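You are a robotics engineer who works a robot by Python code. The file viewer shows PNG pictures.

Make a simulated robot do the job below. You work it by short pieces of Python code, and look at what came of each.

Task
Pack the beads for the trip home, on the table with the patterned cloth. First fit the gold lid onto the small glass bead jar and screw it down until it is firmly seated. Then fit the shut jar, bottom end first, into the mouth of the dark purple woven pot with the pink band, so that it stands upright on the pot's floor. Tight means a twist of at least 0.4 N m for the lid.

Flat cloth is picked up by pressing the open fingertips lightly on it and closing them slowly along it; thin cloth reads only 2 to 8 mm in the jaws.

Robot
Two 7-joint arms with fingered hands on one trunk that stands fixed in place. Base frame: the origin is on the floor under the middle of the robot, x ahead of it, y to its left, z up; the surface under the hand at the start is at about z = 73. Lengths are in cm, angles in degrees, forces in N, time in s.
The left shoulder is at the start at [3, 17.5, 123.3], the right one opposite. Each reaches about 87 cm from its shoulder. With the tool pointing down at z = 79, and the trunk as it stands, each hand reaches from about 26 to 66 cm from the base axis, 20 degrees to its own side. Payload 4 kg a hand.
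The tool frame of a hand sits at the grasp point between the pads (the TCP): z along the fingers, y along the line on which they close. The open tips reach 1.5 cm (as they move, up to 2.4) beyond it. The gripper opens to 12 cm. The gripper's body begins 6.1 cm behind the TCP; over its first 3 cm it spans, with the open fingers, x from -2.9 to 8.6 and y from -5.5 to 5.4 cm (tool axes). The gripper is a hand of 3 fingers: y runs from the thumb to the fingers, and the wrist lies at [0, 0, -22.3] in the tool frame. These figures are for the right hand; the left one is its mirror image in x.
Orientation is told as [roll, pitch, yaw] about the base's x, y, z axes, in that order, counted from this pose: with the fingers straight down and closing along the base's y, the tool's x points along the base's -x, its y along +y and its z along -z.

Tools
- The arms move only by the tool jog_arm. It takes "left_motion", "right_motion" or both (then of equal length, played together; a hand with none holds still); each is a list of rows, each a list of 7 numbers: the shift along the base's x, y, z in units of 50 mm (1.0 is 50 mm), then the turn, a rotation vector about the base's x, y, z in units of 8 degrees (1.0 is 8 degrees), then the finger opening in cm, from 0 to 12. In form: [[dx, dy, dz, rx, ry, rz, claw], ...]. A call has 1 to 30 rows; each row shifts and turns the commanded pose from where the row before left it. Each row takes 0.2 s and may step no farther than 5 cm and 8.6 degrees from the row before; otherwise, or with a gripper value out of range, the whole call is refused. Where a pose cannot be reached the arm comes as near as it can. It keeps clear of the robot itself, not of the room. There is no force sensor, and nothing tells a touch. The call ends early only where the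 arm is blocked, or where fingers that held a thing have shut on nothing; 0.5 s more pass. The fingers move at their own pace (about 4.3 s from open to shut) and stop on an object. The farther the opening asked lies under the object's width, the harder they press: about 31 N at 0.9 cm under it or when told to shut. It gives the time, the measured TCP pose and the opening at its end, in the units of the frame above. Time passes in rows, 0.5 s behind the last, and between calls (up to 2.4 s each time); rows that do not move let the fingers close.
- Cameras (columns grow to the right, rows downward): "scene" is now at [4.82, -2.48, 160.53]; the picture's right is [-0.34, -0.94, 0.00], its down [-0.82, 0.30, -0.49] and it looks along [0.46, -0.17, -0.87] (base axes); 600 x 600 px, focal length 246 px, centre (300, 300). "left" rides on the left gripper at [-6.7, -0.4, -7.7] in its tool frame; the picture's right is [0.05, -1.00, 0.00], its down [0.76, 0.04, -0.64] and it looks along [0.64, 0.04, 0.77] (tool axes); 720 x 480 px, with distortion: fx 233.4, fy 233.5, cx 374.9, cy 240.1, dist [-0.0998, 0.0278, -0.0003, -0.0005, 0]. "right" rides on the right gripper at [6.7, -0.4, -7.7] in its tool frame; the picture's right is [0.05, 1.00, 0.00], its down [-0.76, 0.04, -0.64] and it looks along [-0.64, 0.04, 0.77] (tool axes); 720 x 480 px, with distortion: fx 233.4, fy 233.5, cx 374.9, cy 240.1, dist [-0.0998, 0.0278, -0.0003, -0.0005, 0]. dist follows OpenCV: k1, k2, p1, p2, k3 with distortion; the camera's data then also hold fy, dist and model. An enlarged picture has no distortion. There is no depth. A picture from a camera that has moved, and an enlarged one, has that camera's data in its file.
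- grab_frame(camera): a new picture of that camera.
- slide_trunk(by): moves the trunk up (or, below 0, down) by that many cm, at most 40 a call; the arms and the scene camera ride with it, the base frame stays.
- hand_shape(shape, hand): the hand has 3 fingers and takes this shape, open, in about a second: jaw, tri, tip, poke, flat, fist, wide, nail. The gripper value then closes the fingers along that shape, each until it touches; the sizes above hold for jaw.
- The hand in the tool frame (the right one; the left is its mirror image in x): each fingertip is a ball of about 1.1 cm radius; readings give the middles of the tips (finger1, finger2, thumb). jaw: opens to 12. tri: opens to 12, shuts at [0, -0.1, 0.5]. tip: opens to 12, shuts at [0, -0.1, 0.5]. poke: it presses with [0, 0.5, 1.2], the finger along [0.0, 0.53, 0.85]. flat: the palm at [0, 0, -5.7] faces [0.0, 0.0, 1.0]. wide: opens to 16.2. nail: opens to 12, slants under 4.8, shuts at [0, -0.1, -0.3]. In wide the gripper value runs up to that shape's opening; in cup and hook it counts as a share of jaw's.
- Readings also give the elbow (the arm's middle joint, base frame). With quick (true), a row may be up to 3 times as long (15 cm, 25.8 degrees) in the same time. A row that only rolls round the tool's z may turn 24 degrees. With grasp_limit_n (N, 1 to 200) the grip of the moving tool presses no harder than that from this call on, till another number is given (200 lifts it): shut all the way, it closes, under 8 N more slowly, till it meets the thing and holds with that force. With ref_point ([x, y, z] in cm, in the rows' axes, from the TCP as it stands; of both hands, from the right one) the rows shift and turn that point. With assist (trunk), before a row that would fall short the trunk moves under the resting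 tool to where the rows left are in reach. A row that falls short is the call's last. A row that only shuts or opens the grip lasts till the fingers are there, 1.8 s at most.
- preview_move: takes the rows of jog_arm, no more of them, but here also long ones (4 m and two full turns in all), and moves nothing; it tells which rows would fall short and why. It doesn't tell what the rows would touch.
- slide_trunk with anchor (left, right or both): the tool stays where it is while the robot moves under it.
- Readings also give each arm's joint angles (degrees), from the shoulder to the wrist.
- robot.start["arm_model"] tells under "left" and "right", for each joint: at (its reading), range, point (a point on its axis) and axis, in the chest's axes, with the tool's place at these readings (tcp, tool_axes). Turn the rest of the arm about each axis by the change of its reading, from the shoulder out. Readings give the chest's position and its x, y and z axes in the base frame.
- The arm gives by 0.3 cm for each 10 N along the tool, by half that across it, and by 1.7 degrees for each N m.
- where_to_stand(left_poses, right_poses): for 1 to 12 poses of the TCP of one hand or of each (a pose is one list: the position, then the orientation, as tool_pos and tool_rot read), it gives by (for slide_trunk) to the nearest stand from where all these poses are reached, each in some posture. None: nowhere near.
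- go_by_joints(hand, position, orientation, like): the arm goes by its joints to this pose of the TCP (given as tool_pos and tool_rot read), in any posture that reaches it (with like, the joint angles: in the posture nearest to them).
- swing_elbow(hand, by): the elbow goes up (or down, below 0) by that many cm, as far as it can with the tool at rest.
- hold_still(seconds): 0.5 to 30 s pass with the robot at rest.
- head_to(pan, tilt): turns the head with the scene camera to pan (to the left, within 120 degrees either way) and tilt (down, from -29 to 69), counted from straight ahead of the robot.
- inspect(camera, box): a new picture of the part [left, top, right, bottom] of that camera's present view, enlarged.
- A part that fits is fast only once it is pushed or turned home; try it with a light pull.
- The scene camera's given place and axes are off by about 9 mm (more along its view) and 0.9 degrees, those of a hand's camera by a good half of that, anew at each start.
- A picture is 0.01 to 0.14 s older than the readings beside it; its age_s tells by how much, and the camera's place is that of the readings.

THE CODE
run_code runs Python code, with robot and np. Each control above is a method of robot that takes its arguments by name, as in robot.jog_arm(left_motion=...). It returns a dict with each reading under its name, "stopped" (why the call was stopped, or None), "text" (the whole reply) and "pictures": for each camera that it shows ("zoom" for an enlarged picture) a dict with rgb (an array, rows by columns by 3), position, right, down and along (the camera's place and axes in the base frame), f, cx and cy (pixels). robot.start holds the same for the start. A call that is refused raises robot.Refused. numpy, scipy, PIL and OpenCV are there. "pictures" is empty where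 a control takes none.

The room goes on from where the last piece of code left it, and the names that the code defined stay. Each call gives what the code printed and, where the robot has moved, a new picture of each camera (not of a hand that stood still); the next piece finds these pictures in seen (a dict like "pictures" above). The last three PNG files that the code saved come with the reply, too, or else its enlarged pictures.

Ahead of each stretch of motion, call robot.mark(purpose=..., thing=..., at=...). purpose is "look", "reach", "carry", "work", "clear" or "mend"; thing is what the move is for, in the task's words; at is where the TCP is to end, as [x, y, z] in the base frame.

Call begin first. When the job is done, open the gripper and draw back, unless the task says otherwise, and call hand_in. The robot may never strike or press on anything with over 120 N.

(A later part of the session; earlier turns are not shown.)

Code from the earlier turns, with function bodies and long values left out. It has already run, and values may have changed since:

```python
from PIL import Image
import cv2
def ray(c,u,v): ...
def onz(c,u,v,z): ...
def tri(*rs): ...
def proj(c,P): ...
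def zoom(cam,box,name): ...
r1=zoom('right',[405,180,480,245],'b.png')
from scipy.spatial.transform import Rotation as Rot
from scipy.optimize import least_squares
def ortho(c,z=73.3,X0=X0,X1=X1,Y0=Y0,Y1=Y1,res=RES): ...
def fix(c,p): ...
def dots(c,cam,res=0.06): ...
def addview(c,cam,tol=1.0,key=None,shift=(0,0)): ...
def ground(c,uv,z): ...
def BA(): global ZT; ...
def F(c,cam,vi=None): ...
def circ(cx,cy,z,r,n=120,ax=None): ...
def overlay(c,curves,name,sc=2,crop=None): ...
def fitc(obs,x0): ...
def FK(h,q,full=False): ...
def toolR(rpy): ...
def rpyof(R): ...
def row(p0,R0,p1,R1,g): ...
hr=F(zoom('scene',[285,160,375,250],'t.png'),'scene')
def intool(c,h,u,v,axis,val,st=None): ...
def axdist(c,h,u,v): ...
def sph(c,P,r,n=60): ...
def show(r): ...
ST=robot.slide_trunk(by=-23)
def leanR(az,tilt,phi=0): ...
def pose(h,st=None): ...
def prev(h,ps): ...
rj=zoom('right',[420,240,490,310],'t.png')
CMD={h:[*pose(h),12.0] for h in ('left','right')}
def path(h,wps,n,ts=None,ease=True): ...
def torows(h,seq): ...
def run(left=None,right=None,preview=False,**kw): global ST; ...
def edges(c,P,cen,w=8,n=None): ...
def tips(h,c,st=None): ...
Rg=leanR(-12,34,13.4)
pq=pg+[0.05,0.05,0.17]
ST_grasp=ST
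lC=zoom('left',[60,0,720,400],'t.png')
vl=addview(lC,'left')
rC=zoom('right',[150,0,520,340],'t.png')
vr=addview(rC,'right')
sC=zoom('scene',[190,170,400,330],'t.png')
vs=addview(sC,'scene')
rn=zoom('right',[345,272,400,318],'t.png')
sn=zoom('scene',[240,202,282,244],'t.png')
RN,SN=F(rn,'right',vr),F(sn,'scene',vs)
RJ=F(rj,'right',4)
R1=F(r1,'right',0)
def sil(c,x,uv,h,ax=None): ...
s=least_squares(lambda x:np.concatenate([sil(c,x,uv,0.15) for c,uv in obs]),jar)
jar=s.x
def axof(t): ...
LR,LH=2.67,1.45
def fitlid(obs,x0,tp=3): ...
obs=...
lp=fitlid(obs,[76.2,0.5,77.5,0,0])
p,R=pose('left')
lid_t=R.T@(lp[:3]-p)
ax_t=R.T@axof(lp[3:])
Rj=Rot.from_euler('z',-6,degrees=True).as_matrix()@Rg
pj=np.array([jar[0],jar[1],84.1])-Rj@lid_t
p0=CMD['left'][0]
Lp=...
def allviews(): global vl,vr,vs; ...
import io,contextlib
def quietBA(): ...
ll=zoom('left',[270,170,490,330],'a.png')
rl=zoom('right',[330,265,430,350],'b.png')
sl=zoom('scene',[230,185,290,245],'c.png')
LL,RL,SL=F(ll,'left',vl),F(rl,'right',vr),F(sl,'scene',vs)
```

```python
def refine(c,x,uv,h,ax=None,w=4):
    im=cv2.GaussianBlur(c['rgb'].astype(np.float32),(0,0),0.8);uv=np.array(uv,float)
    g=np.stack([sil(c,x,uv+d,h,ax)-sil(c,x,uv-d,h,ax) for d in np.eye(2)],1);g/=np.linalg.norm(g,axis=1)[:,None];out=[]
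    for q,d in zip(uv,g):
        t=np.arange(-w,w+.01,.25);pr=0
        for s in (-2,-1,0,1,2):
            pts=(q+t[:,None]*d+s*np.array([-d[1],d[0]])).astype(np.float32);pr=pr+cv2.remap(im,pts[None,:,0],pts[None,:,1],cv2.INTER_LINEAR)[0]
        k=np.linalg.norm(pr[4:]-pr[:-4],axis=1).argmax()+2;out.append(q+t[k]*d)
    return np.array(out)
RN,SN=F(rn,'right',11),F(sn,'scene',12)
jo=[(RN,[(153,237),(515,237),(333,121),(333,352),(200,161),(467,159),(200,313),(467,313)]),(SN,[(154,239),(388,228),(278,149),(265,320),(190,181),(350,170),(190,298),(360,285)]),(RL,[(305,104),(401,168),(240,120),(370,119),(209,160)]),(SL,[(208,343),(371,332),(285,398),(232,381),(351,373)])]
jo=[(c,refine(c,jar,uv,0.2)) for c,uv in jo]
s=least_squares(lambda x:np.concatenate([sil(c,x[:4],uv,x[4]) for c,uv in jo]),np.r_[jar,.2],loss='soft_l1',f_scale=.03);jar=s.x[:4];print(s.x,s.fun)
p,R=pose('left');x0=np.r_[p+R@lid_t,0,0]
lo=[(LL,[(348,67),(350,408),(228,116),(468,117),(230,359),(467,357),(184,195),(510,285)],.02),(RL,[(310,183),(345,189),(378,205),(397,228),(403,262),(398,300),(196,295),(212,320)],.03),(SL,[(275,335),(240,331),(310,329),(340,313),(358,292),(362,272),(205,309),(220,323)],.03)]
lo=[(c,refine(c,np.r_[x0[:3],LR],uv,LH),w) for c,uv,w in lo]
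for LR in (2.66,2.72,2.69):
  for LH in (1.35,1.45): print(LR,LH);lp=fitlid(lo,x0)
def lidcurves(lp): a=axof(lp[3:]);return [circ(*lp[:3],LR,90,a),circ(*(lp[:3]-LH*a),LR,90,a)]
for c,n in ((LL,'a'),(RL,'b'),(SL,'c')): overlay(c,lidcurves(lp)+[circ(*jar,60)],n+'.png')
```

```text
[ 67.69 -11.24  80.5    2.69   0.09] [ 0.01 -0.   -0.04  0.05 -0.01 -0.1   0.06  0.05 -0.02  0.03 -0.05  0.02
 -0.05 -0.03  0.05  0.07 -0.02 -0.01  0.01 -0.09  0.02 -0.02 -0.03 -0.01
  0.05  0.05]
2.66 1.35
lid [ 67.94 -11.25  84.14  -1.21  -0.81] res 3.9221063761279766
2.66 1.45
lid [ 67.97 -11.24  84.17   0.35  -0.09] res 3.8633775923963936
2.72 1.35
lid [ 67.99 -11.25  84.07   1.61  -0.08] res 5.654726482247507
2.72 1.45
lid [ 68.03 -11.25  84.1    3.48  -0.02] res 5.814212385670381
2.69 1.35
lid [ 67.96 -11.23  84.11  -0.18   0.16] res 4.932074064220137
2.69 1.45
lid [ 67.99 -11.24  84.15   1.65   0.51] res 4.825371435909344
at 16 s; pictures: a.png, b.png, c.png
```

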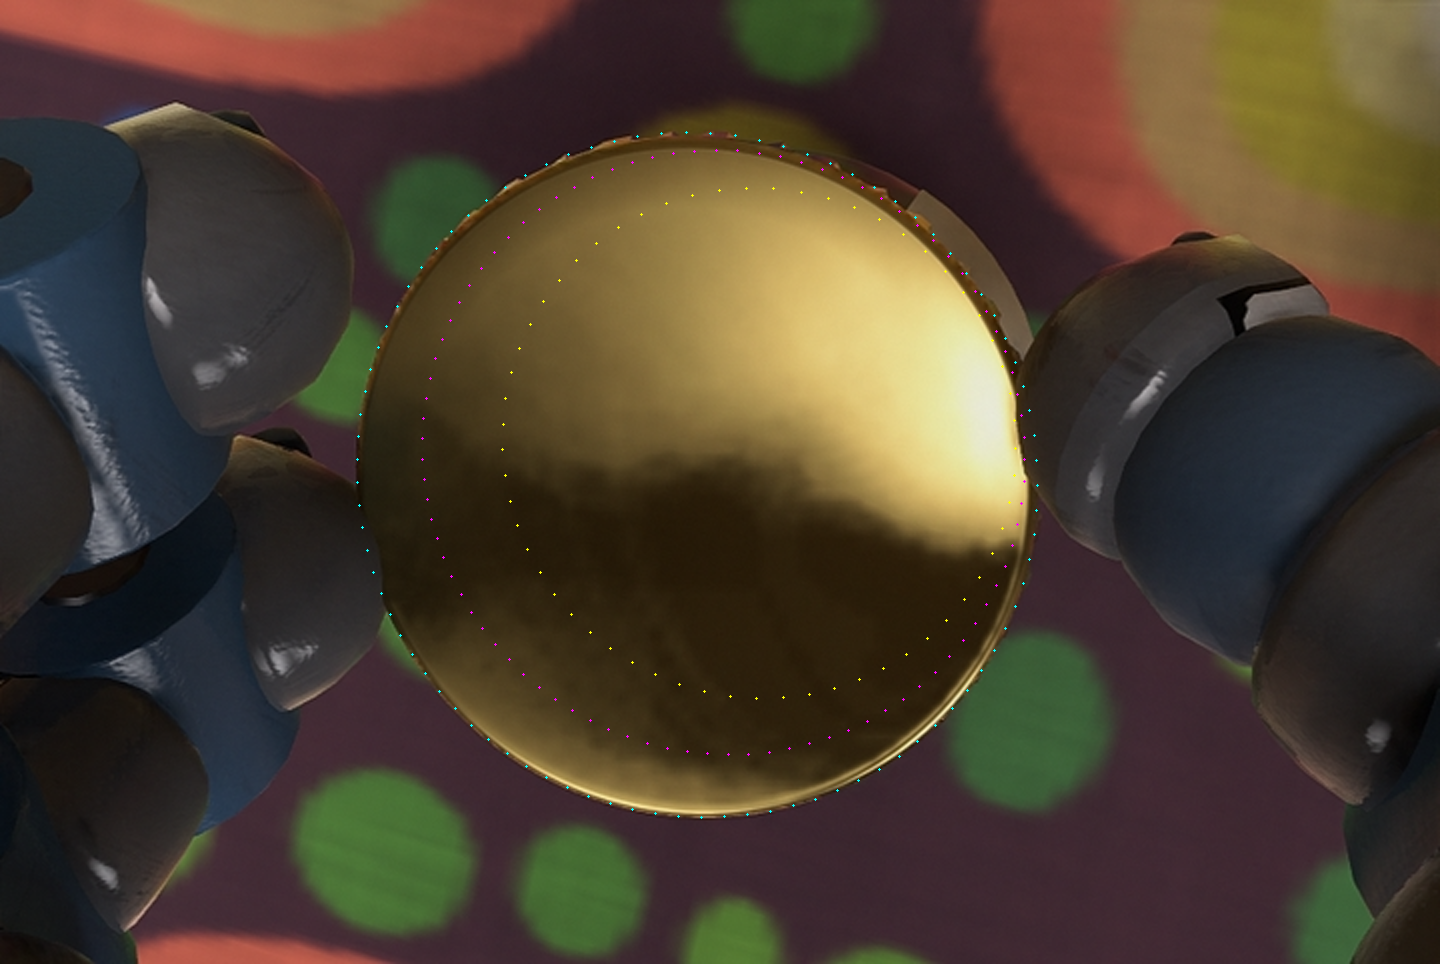

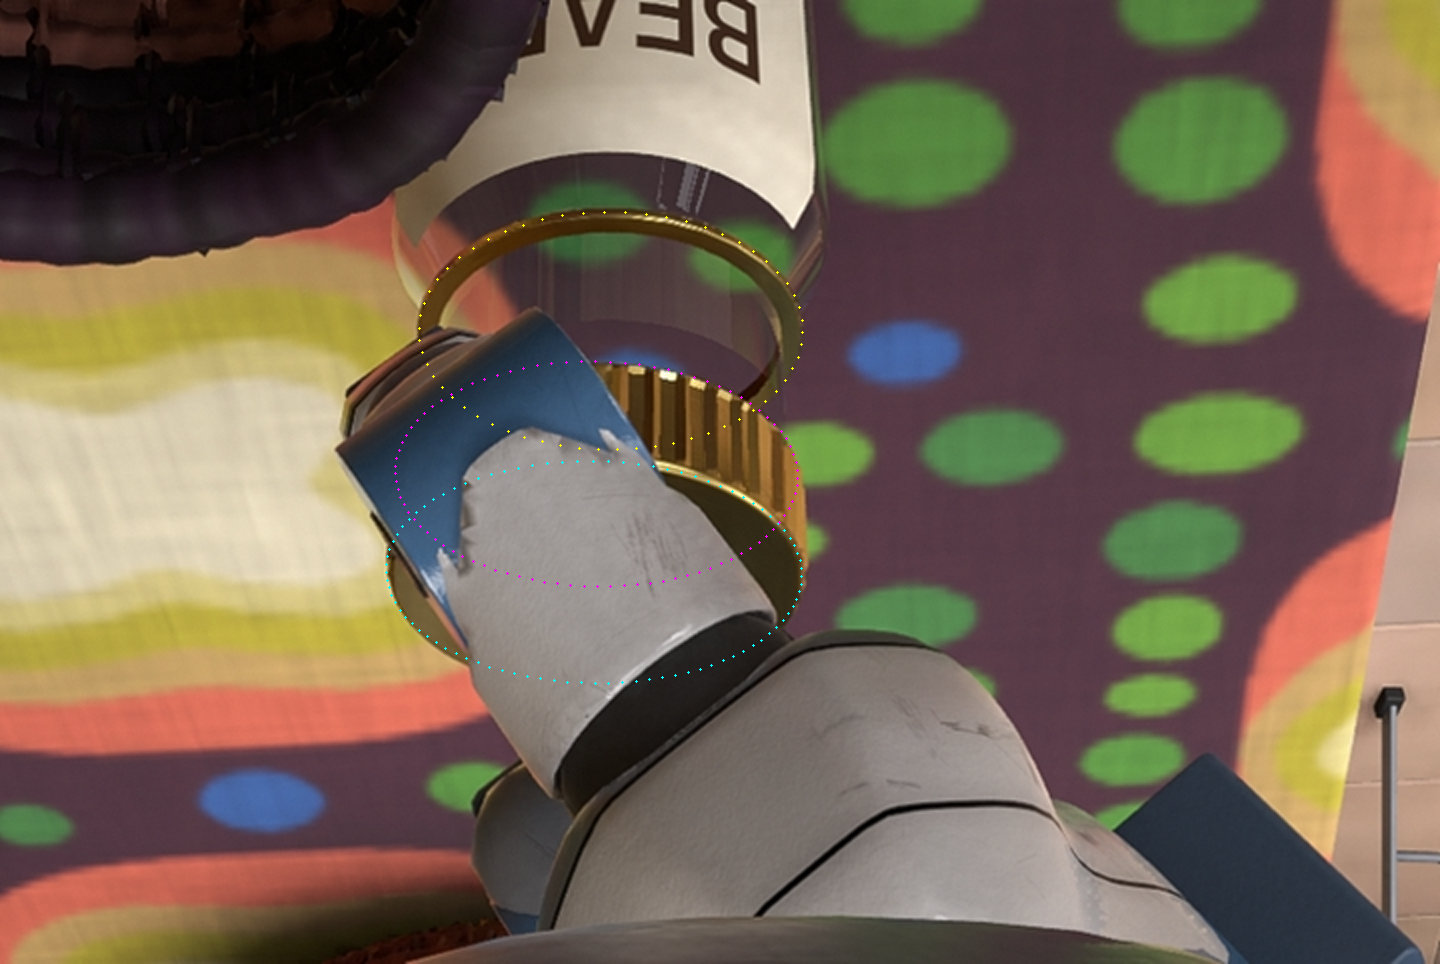

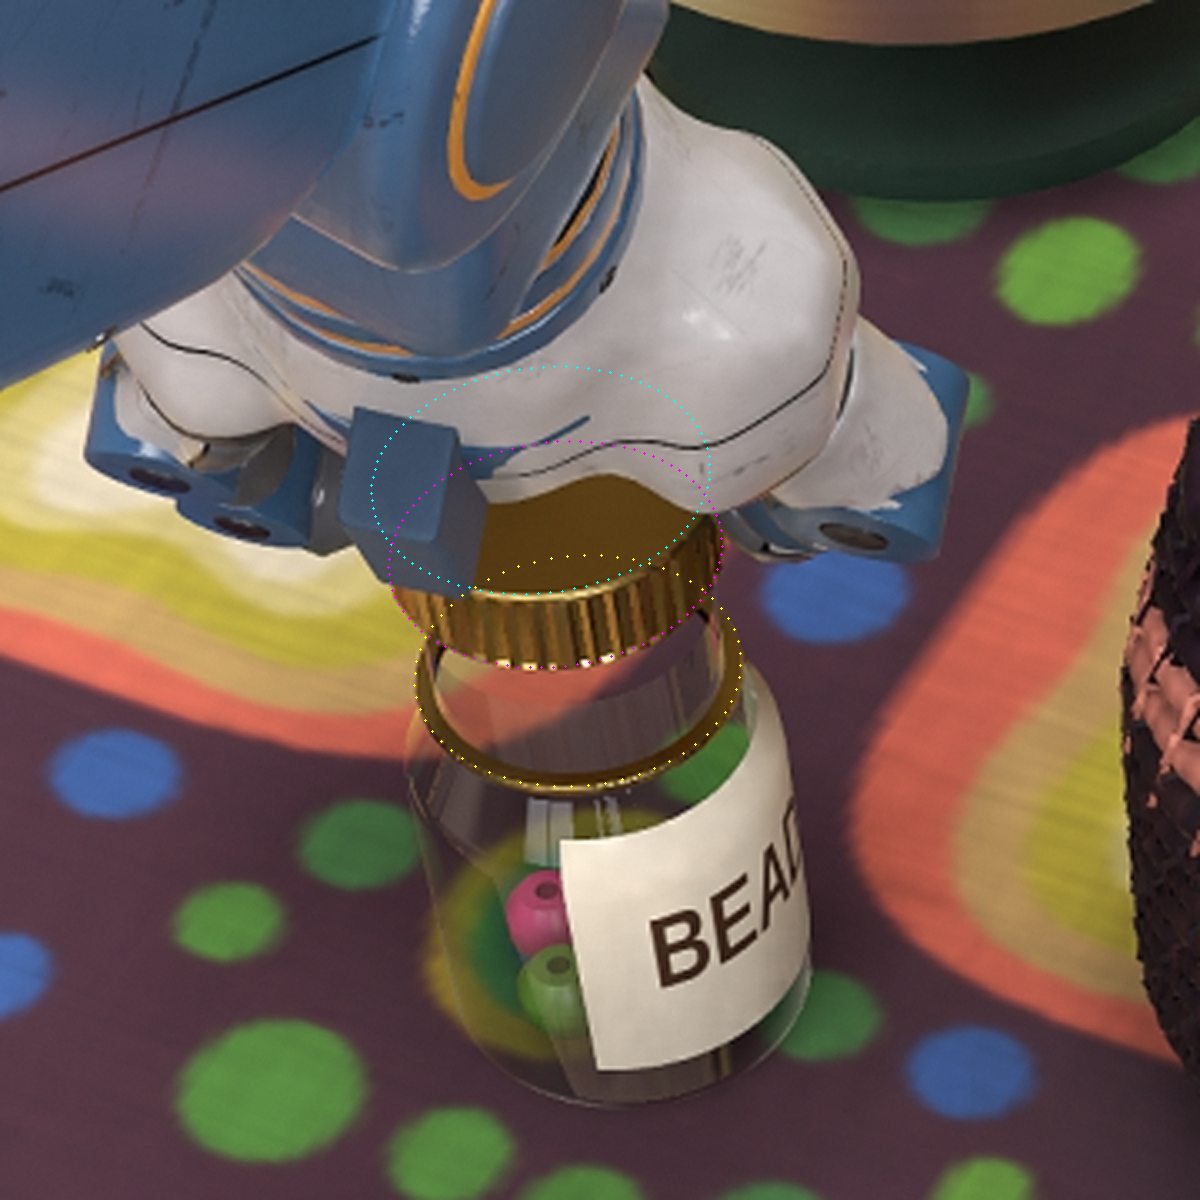

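```python
LR,LH=2.67,1.42
lp=fitlid(lo,x0);p,R=pose('left');lid_t=R.T@(lp[:3]-p);lo_L=lo[0][1];print(lid_t)
lid_cam=np.stack([LL['right'],LL['down'],LL['along']])@(lp[:3]-LL['position'])
pj2=CMD['left'][0]+[jar[0]-lp[0],jar[1]-lp[1],-0.7]
run(path('left',[(pj2,Rj,4.7)],3))
allviews();quietBA()
ll=zoom('left',[270,170,490,330],'t.png');rl=zoom('right',[330,265,430,350],'t.png');sl=zoom('scene',[230,185,290,245],'t.png')
LL,RL,SL=F(ll,'left',vl),F(rl,'right',vr),F(sl,'scene',vs)
p,R=pose('left');lc=LL['position']+np.stack([LL['right'],LL['down'],LL['along']]).T@lid_cam;print(p+R@lid_t,lc,jar)
for c,n in ((LL,'a'),(RL,'b'),(SL,'c')): overlay(c,lidcurves(np.r_[lc,0,0])+[circ(*jar,60)],n+'.png')
```

```text
lid [ 67.96 -11.24  84.16   0.21   0.05] res 4.205382952596377
[0.75 0.27 0.4 ]
clock: 16.6
left_tool_pos: [68.02, -11.57, 84.13]
left_tool_rot: [8.8, -33.0, -34.0]
left_gripper_width: 4.73
left_shape: jaw
left_fingertips: [[-1.5, 3.37, 0.42], [1.53, 3.52, 0.62], [-0.03, -3.54, 0.33]]
left_joint angles: [-25.5, 67.2, -1.4, 61.0, -38.5, 30.6, 108.0]
left_elbow: [31.93, 7.89, 114.12]
right_tool_pos: [50.07, -25.55, 94.18]
right_tool_rot: [0.0, 0.1, 37.9]
right_gripper_width: 11.99
right_shape: jaw
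right_fingertips: [[1.55, 7.02, 0.47], [-1.45, 7.04, 0.53], [-0.04, -7.16, 0.37]]
right_joint angles: [5.3, 26.2, 4.1, 90.1, -24.2, 65.3, -119.0]
right_elbow: [20.74, -28.55, 126.38]
left joints allow a turn about the tool's z of: [290.0, -120.0]
trunk travel left (down, up): [-6.5, 47.5]
chest position: [-0.03, -0.09, 100.41]
chest axes: [[1.0, 0.0, -0.0005], [0.0, 1.0, 0.0001], [0.0005, -0.0001, 1.0]]
head pan, tilt: [-20.2, 60.7]
left err [ 0.18  0.01 -0.17] [-0.08  0.   -0.01]
right err [ 0.07 -0.05 -0.12] [-0.06  0.08 -0.1 ]
left 21 21 95
right 38 38 95
scene 53 53 95
scene [-0.36  0.65 -1.34 -0.08  0.32 -0.01] [0.11 0.09 0.13 0.05 0.06 0.08]
left [-0.14  0.04  0.4  -0.13  0.34 -0.21] [0.08 0.08 0.1  0.06 0.05 0.09]
right [-0.06  0.49 -0.59  0.35  0.22  0.53] [0.06 0.09 0.09 0.04 0.07 0.08]
ZT 73.1942269545526 0.10810155308170659
16 left 21 med 0.008 [ 0.02  0.01  0.03 -0.01 -0.    0.07]
17 right 38 med 0.004 [ 0.02 -0.02 -0.02  0.06  0.04  0.02]
18 scene 53 med 0.003 [-0.    0.   -0.01  0.01 -0.   -0.  ]
[ 67.84 -11.06  83.43] [ 67.69 -11.2   83.46] [ 67.69 -11.24  80.5    2.69]
at 17 s; pictures: scene, left, a.png, b.png, c.png
```

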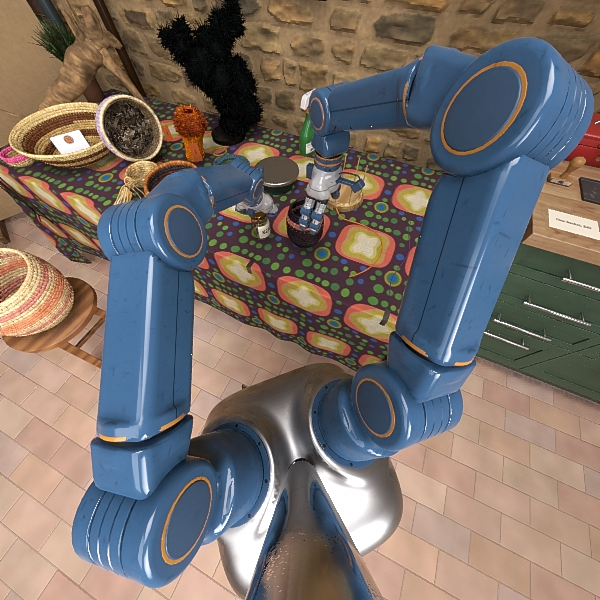

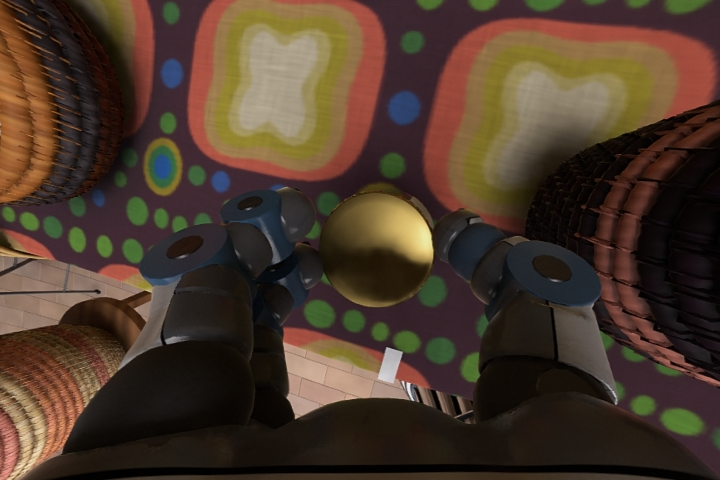

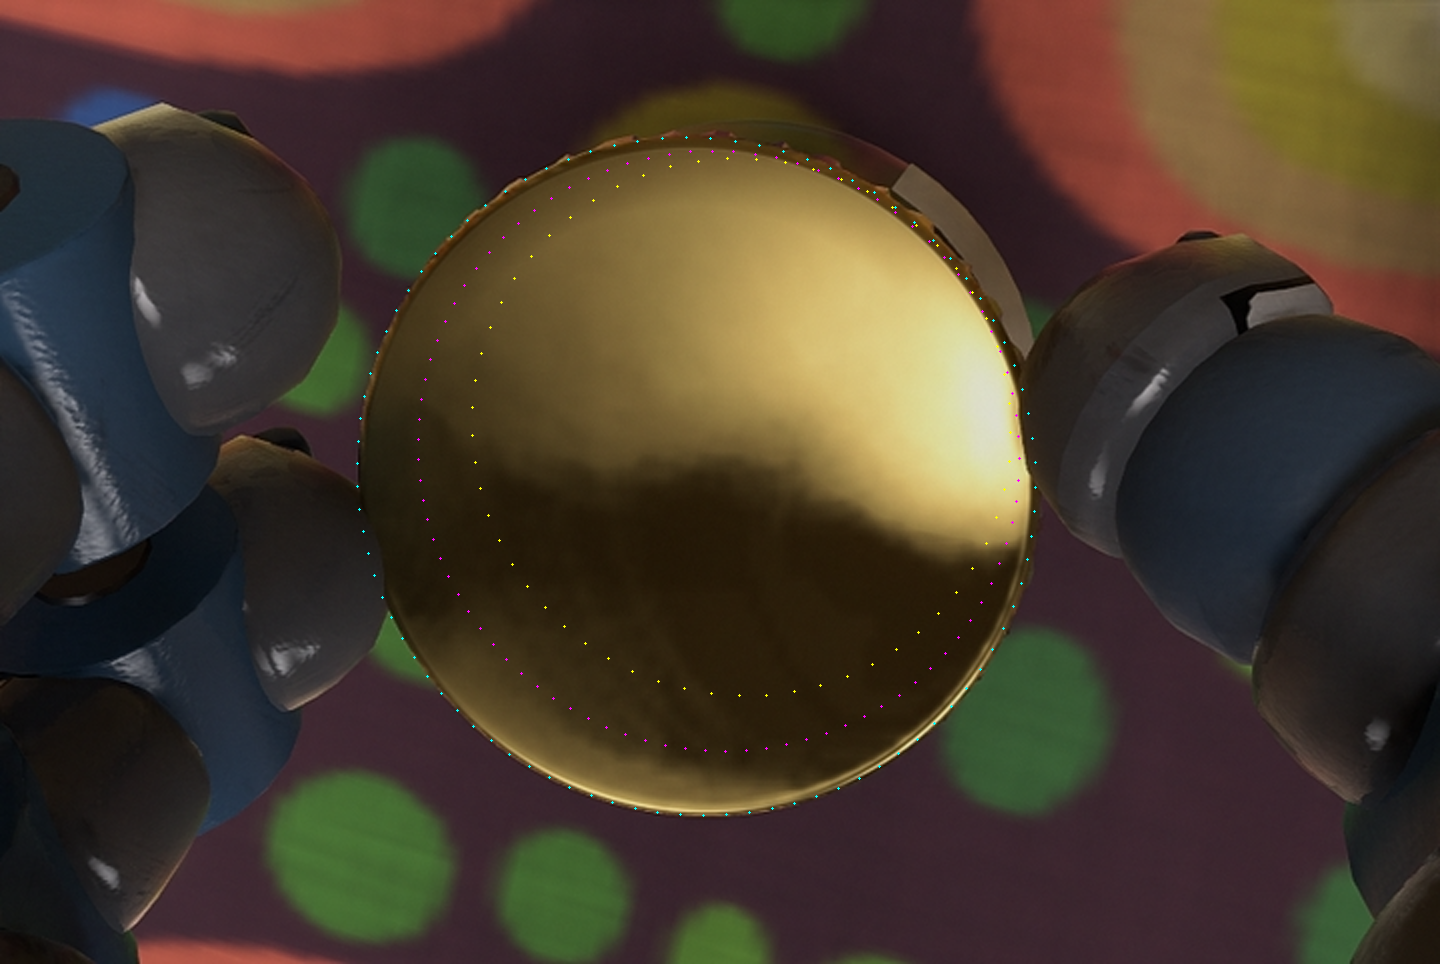

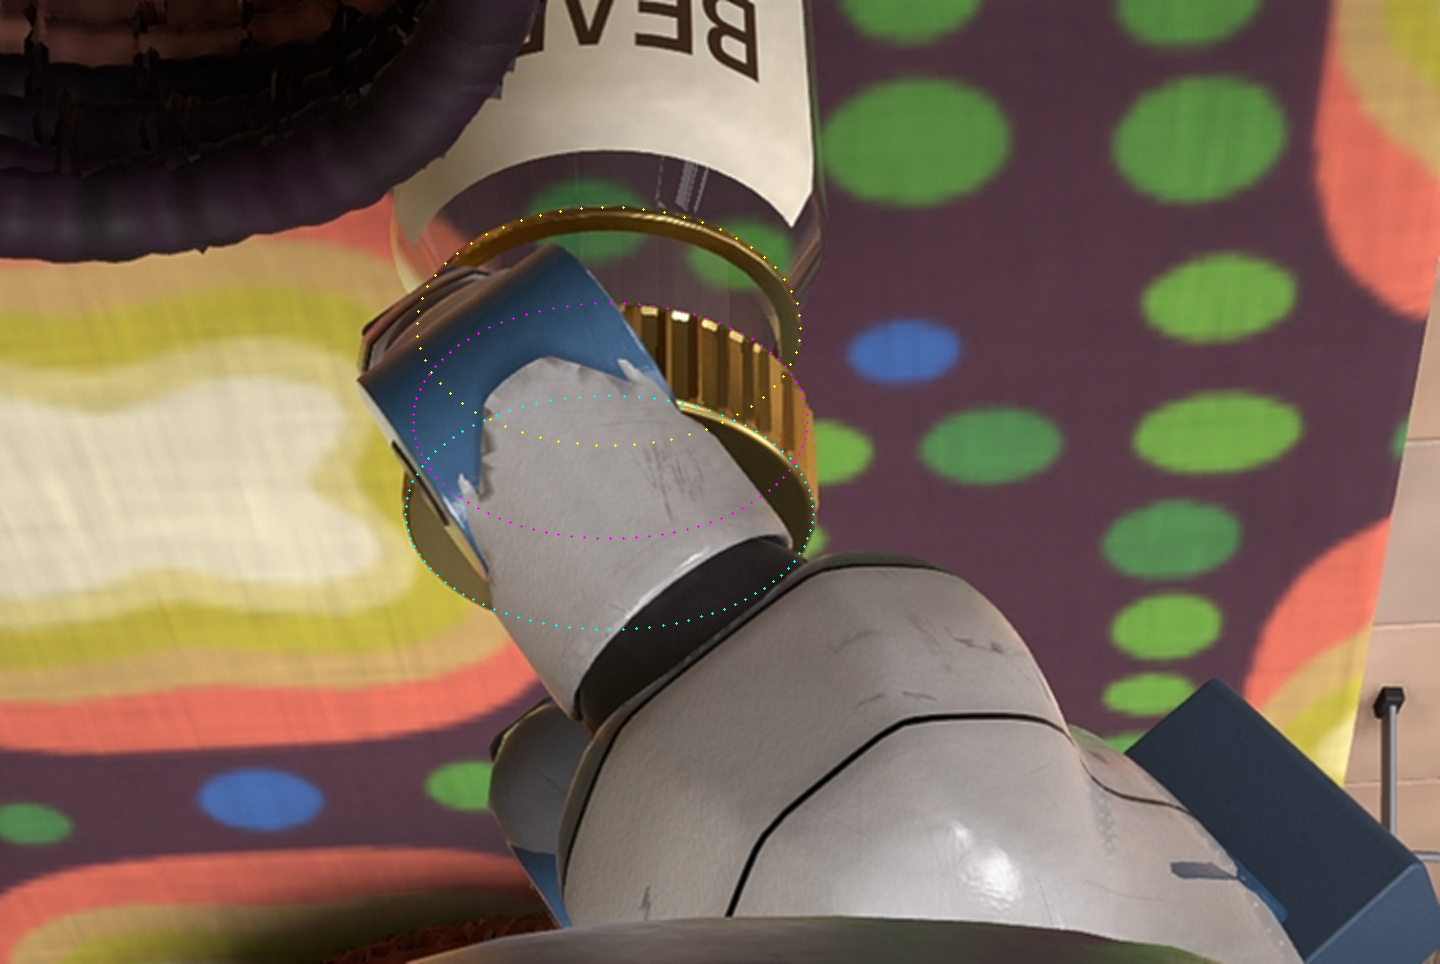

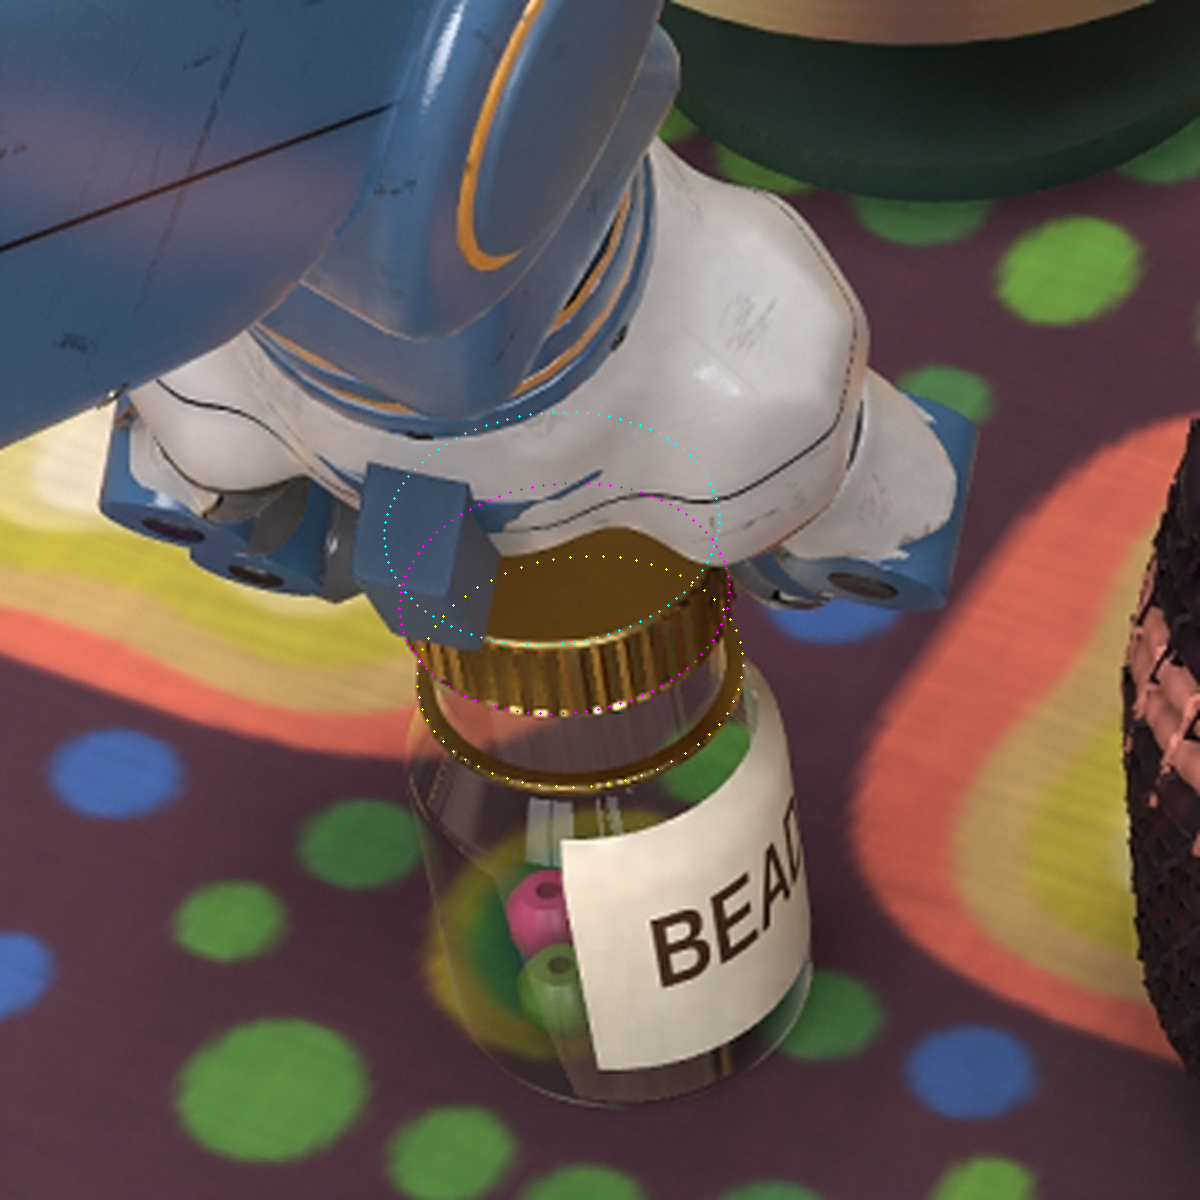

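```python
def checklid():
    global LL,RL,SL,lc
    allviews();quietBA()
    ll=zoom('left',[270,170,490,330],'t.png');rl=zoom('right',[330,265,430,350],'t.png');sl=zoom('scene',[230,185,290,245],'t.png')
    LL,RL,SL=F(ll,'left',vl),F(rl,'right',vr),F(sl,'scene',vs)
    p,R=pose('left');lc=LL['position']+np.stack([LL['right'],LL['down'],LL['along']]).T@lid_cam;print(p+R@lid_t,lc,jar)
    for c,n in ((LL,'a'),(RL,'b'),(SL,'c')): overlay(c,lidcurves(np.r_[lc,0,0])+[circ(*jar,60)],n+'.png',sc=1.5)
pj3=pj2+[0,-0.02,-1.0]
run(path('left',[(pj3,Rj,4.7)],5))
checklid()
```

```text
clock: 18.0
left_tool_pos: [67.94, -11.54, 83.12]
left_tool_rot: [8.8, -33.0, -34.0]
left_gripper_width: 4.72
left_shape: jaw
left_fingertips: [[-1.5, 3.37, 0.42], [1.53, 3.52, 0.62], [-0.03, -3.54, 0.33]]
left_joint angles: [-25.4, 68.1, -1.9, 60.8, -38.6, 29.7, 108.3]
left_elbow: [32.27, 7.6, 113.59]
right_tool_pos: [50.06, -25.54, 94.18]
right_tool_rot: [0.0, 0.1, 37.9]
right_gripper_width: 11.99
right_shape: jaw
right_fingertips: [[1.55, 7.02, 0.47], [-1.45, 7.04, 0.53], [-0.04, -7.16, 0.37]]
right_joint angles: [5.3, 26.2, 4.1, 90.1, -24.2, 65.3, -119.0]
right_elbow: [20.74, -28.55, 126.38]
left joints allow a turn about the tool's z of: [290.0, -120.0]
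trunk travel left (down, up): [-6.5, 47.5]
chest position: [-0.03, -0.08, 100.41]
chest axes: [[1.0, 0.0, -0.0005], [0.0, 1.0, 0.0], [0.0005, 0.0, 1.0]]
head pan, tilt: [-20.2, 60.7]
left err [ 0.1   0.06 -0.18] [-0.08  0.   -0.01]
right err [ 0.06 -0.04 -0.12] [-0.06  0.08 -0.1 ]
left 19 19 95
right 39 39 95
scene 55 55 95
scene [-0.37  0.67 -1.36 -0.08  0.32 -0.  ] [0.1  0.09 0.13 0.04 0.06 0.08]
left [-0.17  0.05  0.42 -0.11  0.34 -0.2 ] [0.07 0.07 0.1  0.06 0.05 0.09]
right [-0.04  0.49 -0.59  0.36  0.23  0.54] [0.06 0.09 0.08 0.03 0.07 0.07]
ZT 73.18194702211855 0.10577126197296514
19 left 19 med 0.006 [-0.04 -0.03  0.05  0.03 -0.02 -0.02]
20 right 39 med 0.004 [ 0.02 -0.02 -0.02  0.05  0.04  0.02]
21 scene 55 med 0.003 [-0.    0.   -0.01  0.   -0.   -0.  ]
[ 67.76 -11.03  82.42] [ 67.73 -11.17  82.52] [ 67.69 -11.24  80.5    2.69]
at 18 s; pictures: scene, left, a.png, b.png, c.png
```

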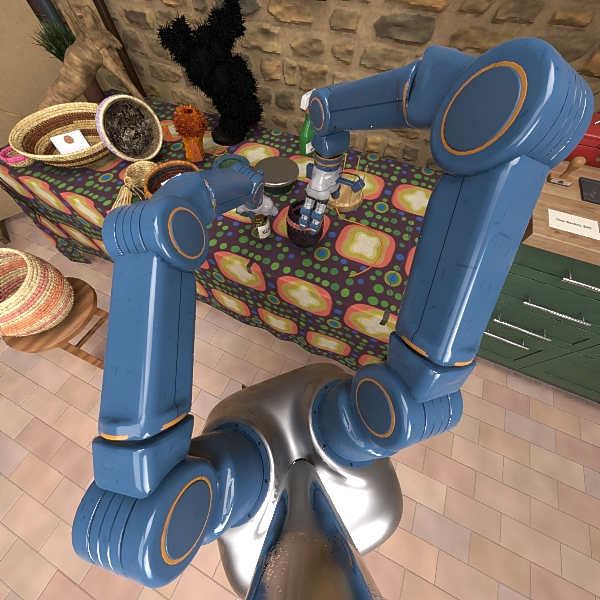

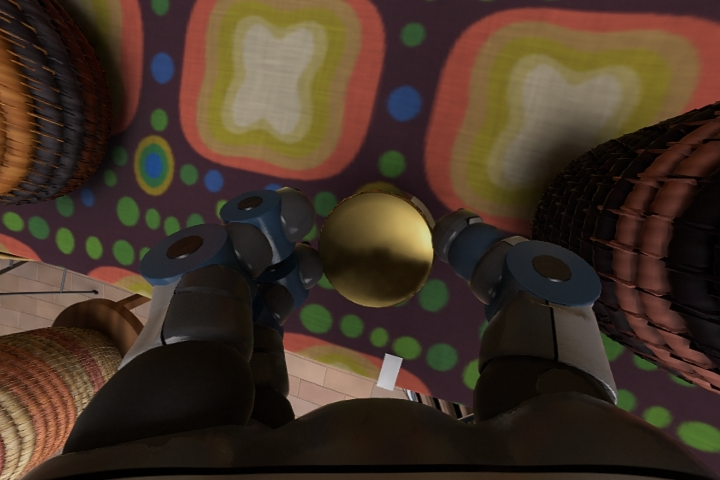

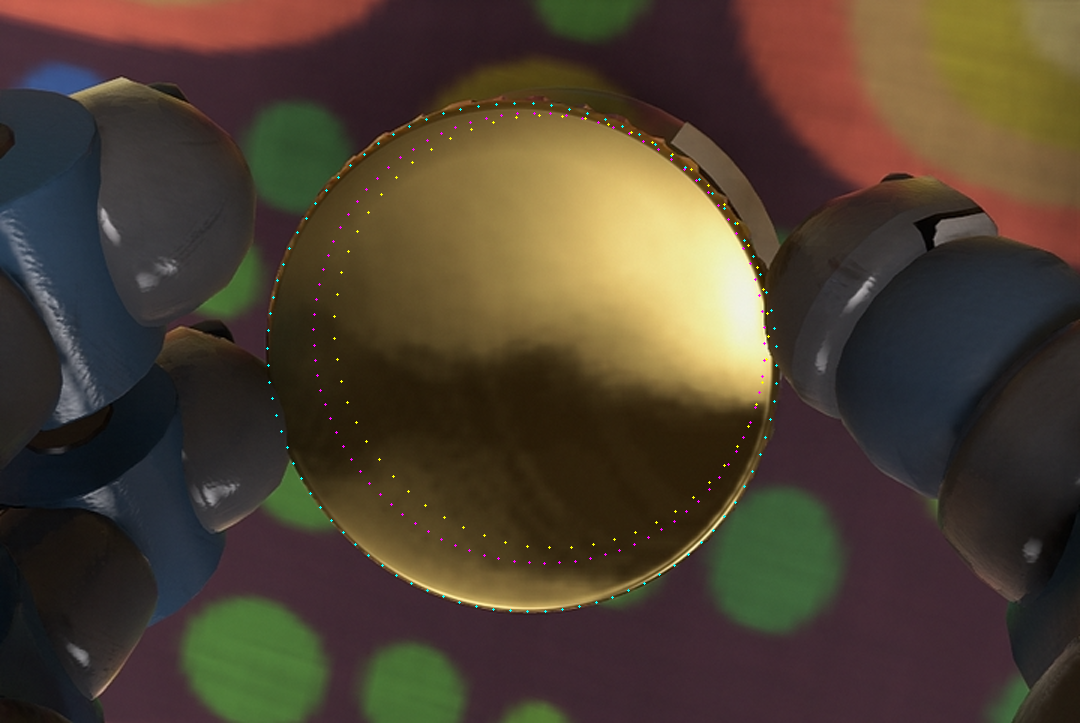

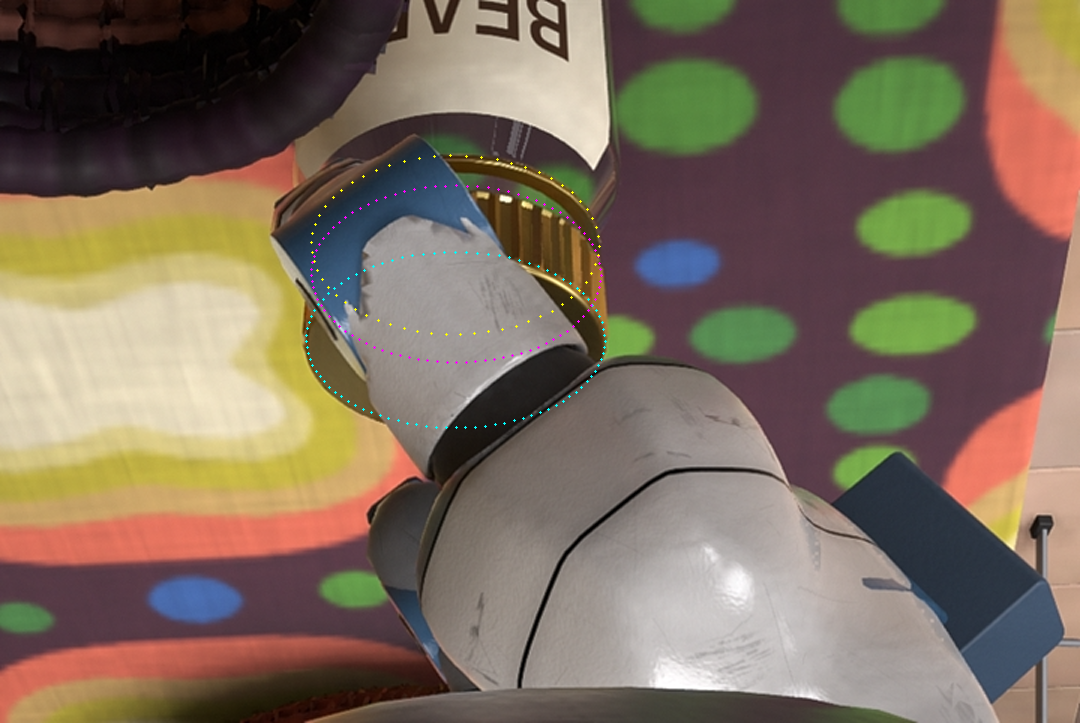

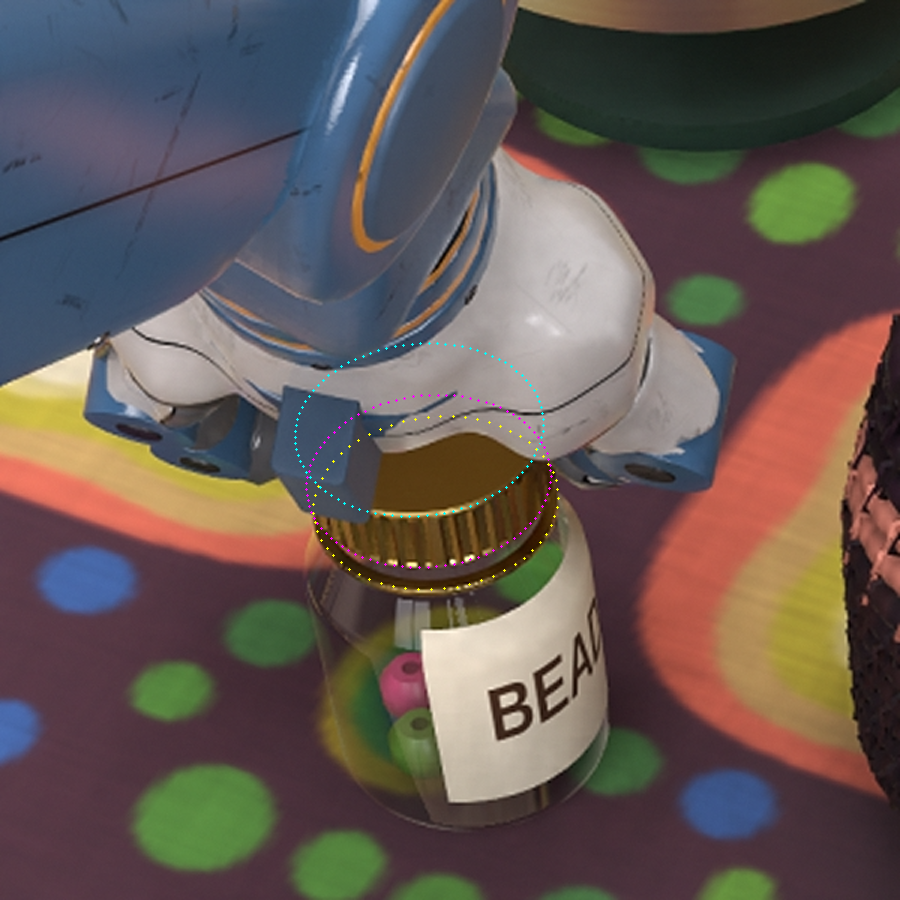

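```python
Rz=lambda a:Rot.from_euler('z',a,degrees=True).as_matrix()
lt=np.array([0.77,0.08,0.42]);c0=pj3+Rj@lt
seq=[]
for a,dz in [(0,-.15),(-2,-.27),(-6,-.32),(-11,-.34),(-16,-.35),(-20,-.36),(-22,-.36)]:
    R_=Rz(a)@Rj;seq.append((c0+[0,0,dz]-R_@lt,R_,4.7))
robot.mark(purpose='work',thing='gold lid',at=[float(a) for a in seq[-1][0]])
run(seq)
checklid()
```

```text
clock: 19.8
left_tool_pos: [67.91, -11.7, 82.82]
left_tool_rot: [8.7, -32.9, -56.1]
left_gripper_width: 4.71
left_shape: jaw
left_fingertips: [[-1.5, 3.37, 0.42], [1.53, 3.52, 0.62], [-0.03, -3.54, 0.33]]
left_joint angles: [-12.2, 68.9, 16.6, 59.0, -37.3, 31.9, 75.2]
left_elbow: [34.43, 13.23, 111.07]
right_tool_pos: [50.05, -25.55, 94.19]
right_tool_rot: [0.0, 0.1, 37.9]
right_gripper_width: 11.99
right_shape: jaw
right_fingertips: [[1.55, 7.02, 0.47], [-1.45, 7.04, 0.53], [-0.04, -7.16, 0.37]]
right_joint angles: [5.3, 26.2, 4.1, 90.1, -24.2, 65.3, -119.0]
right_elbow: [20.74, -28.55, 126.38]
left joints allow a turn about the tool's z of: [260.0, -140.0]
trunk travel left (down, up): [-6.5, 47.5]
chest position: [-0.04, -0.09, 100.41]
chest axes: [[1.0, 0.0, -0.0004], [0.0, 1.0, 0.0001], [0.0004, -0.0001, 1.0]]
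head pan, tilt: [-20.2, 60.7]
left err [ 0.22 -0.02 -0.12] [-0.04  0.16 -0.17]
right err [ 0.05 -0.05 -0.11] [-0.06  0.08 -0.1 ]
left 19 19 96
right 35 35 96
scene 60 60 96
scene [-0.38  0.65 -1.34 -0.08  0.33  0.02] [0.09 0.08 0.12 0.04 0.05 0.07]
left [-0.16  0.02  0.41 -0.09  0.33 -0.18] [0.06 0.06 0.1  0.05 0.04 0.08]
right [-0.06  0.49 -0.58  0.36  0.22  0.57] [0.05 0.08 0.08 0.03 0.06 0.07]
ZT 73.18653957417958 0.10345770768703502
22 left 19 med 0.005 [ 0.03 -0.   -0.02  0.01  0.01 -0.03]
23 right 35 med 0.004 [ 0.01 -0.01 -0.01  0.04  0.03  0.03]
24 scene 60 med 0.003 [-0.    0.   -0.01 -0.   -0.   -0.  ]
[ 67.94 -11.16  82.12] [ 67.78 -11.2   82.12] [ 67.69 -11.24  80.5    2.69]
at 20 s; pictures: scene, left, a.png, b.png, c.png
```

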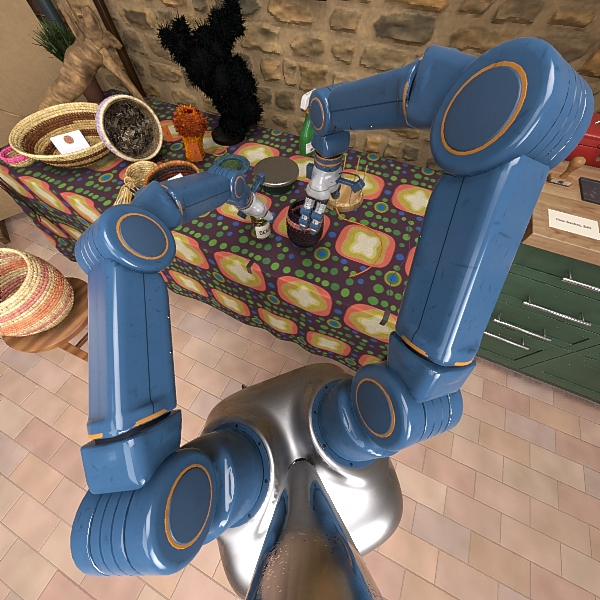

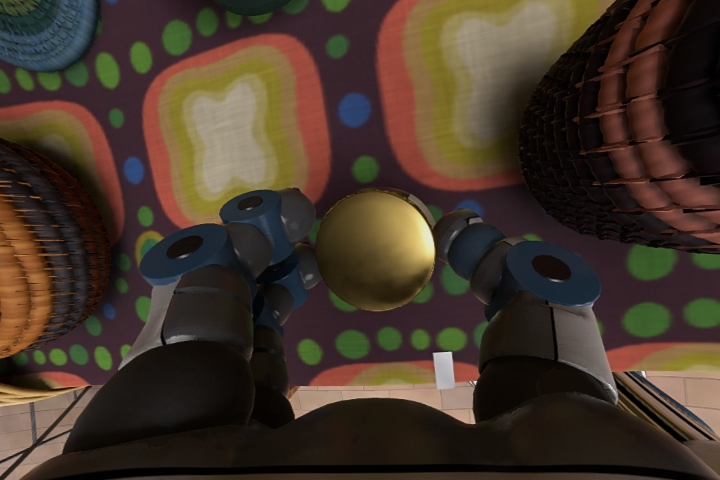

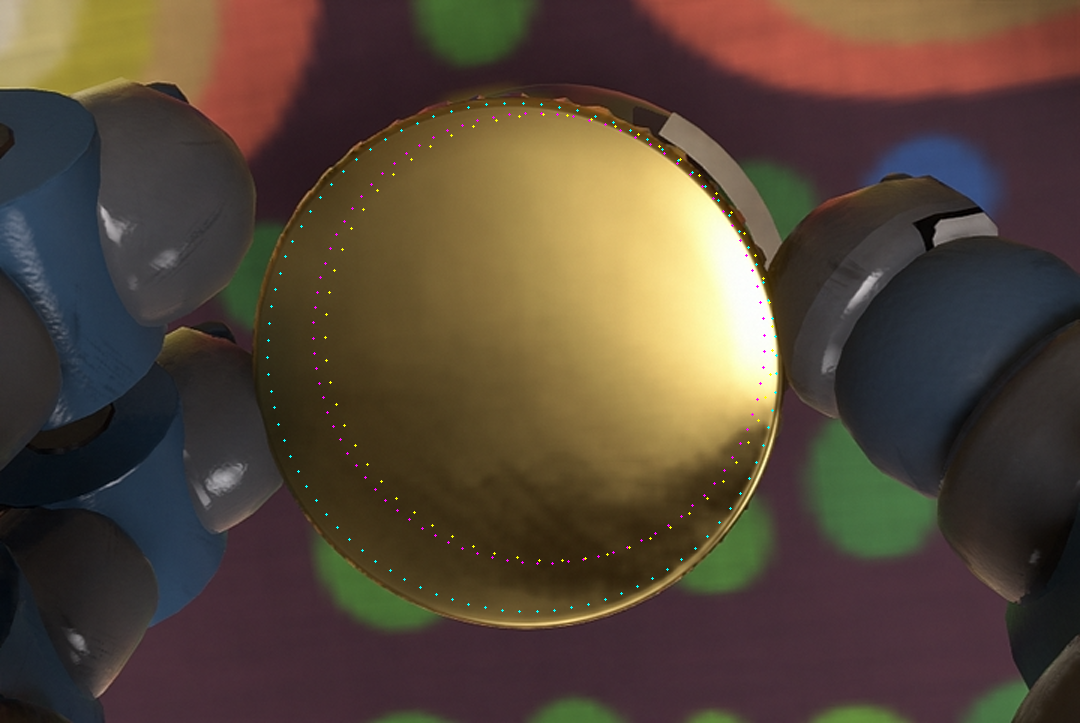

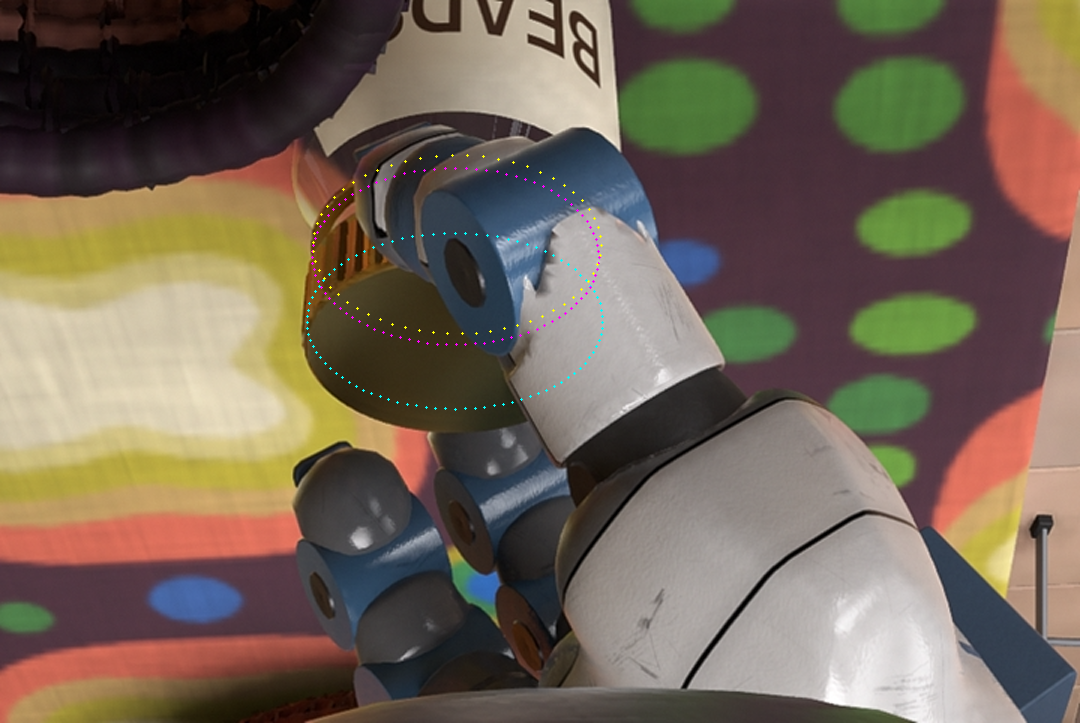

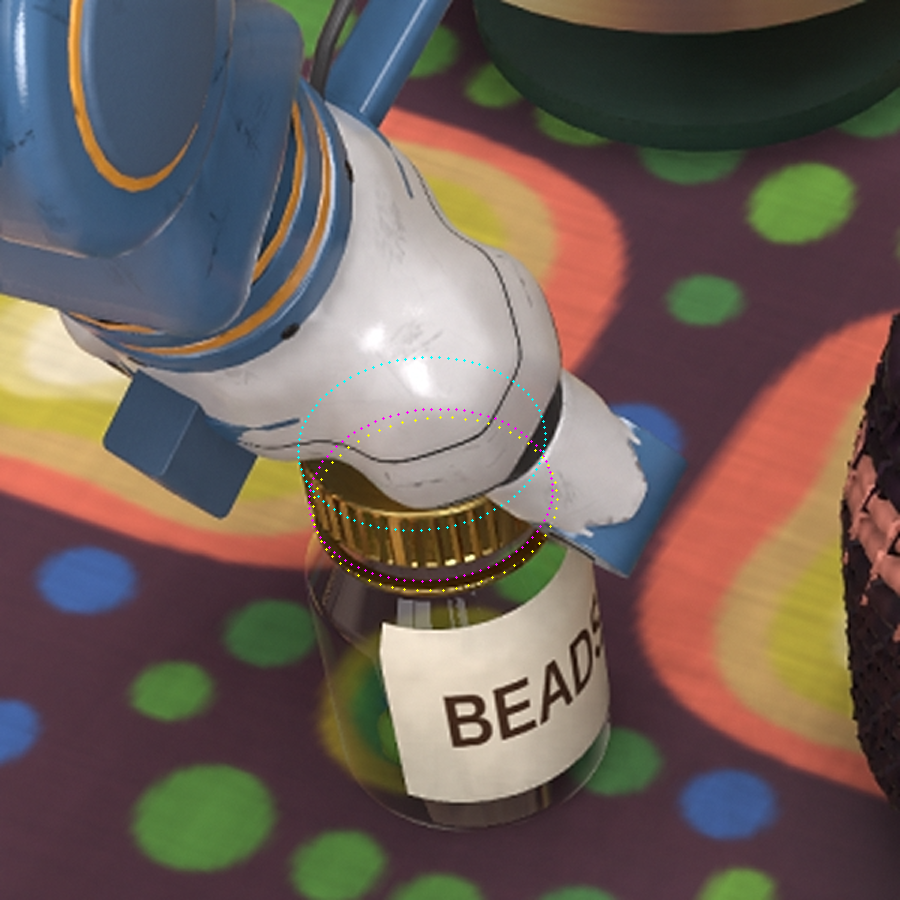

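```python
h1=F(zoom('scene',[215,160,290,235],'a.png'),'scene',vs);h2=F(zoom('scene',[295,160,375,240],'b.png'),'scene',vs)
ST_h=ST
L0=F(seen['left'],'left')
for uv,x in [((185,247),-2.72),((250,202),-2.6),((550,267),-1.25),((139,268),-2.72),((600,288),-1.25)]: print(uv,intool(L0,'left',*uv,0,x))
Image.fromarray(hr['rgb']).save('c.png')
```

```text
(185, 247) [-2.72  5.   -3.04]
(250, 202) [-2.6   4.22 -0.64]
(550, 267) [-1.25 -5.24 -2.85]
(139, 268) [-2.72  5.77 -3.78]
(600, 288) [-1.25 -6.21 -3.71]
at 20 s; pictures: a.png, b.png, c.png
```

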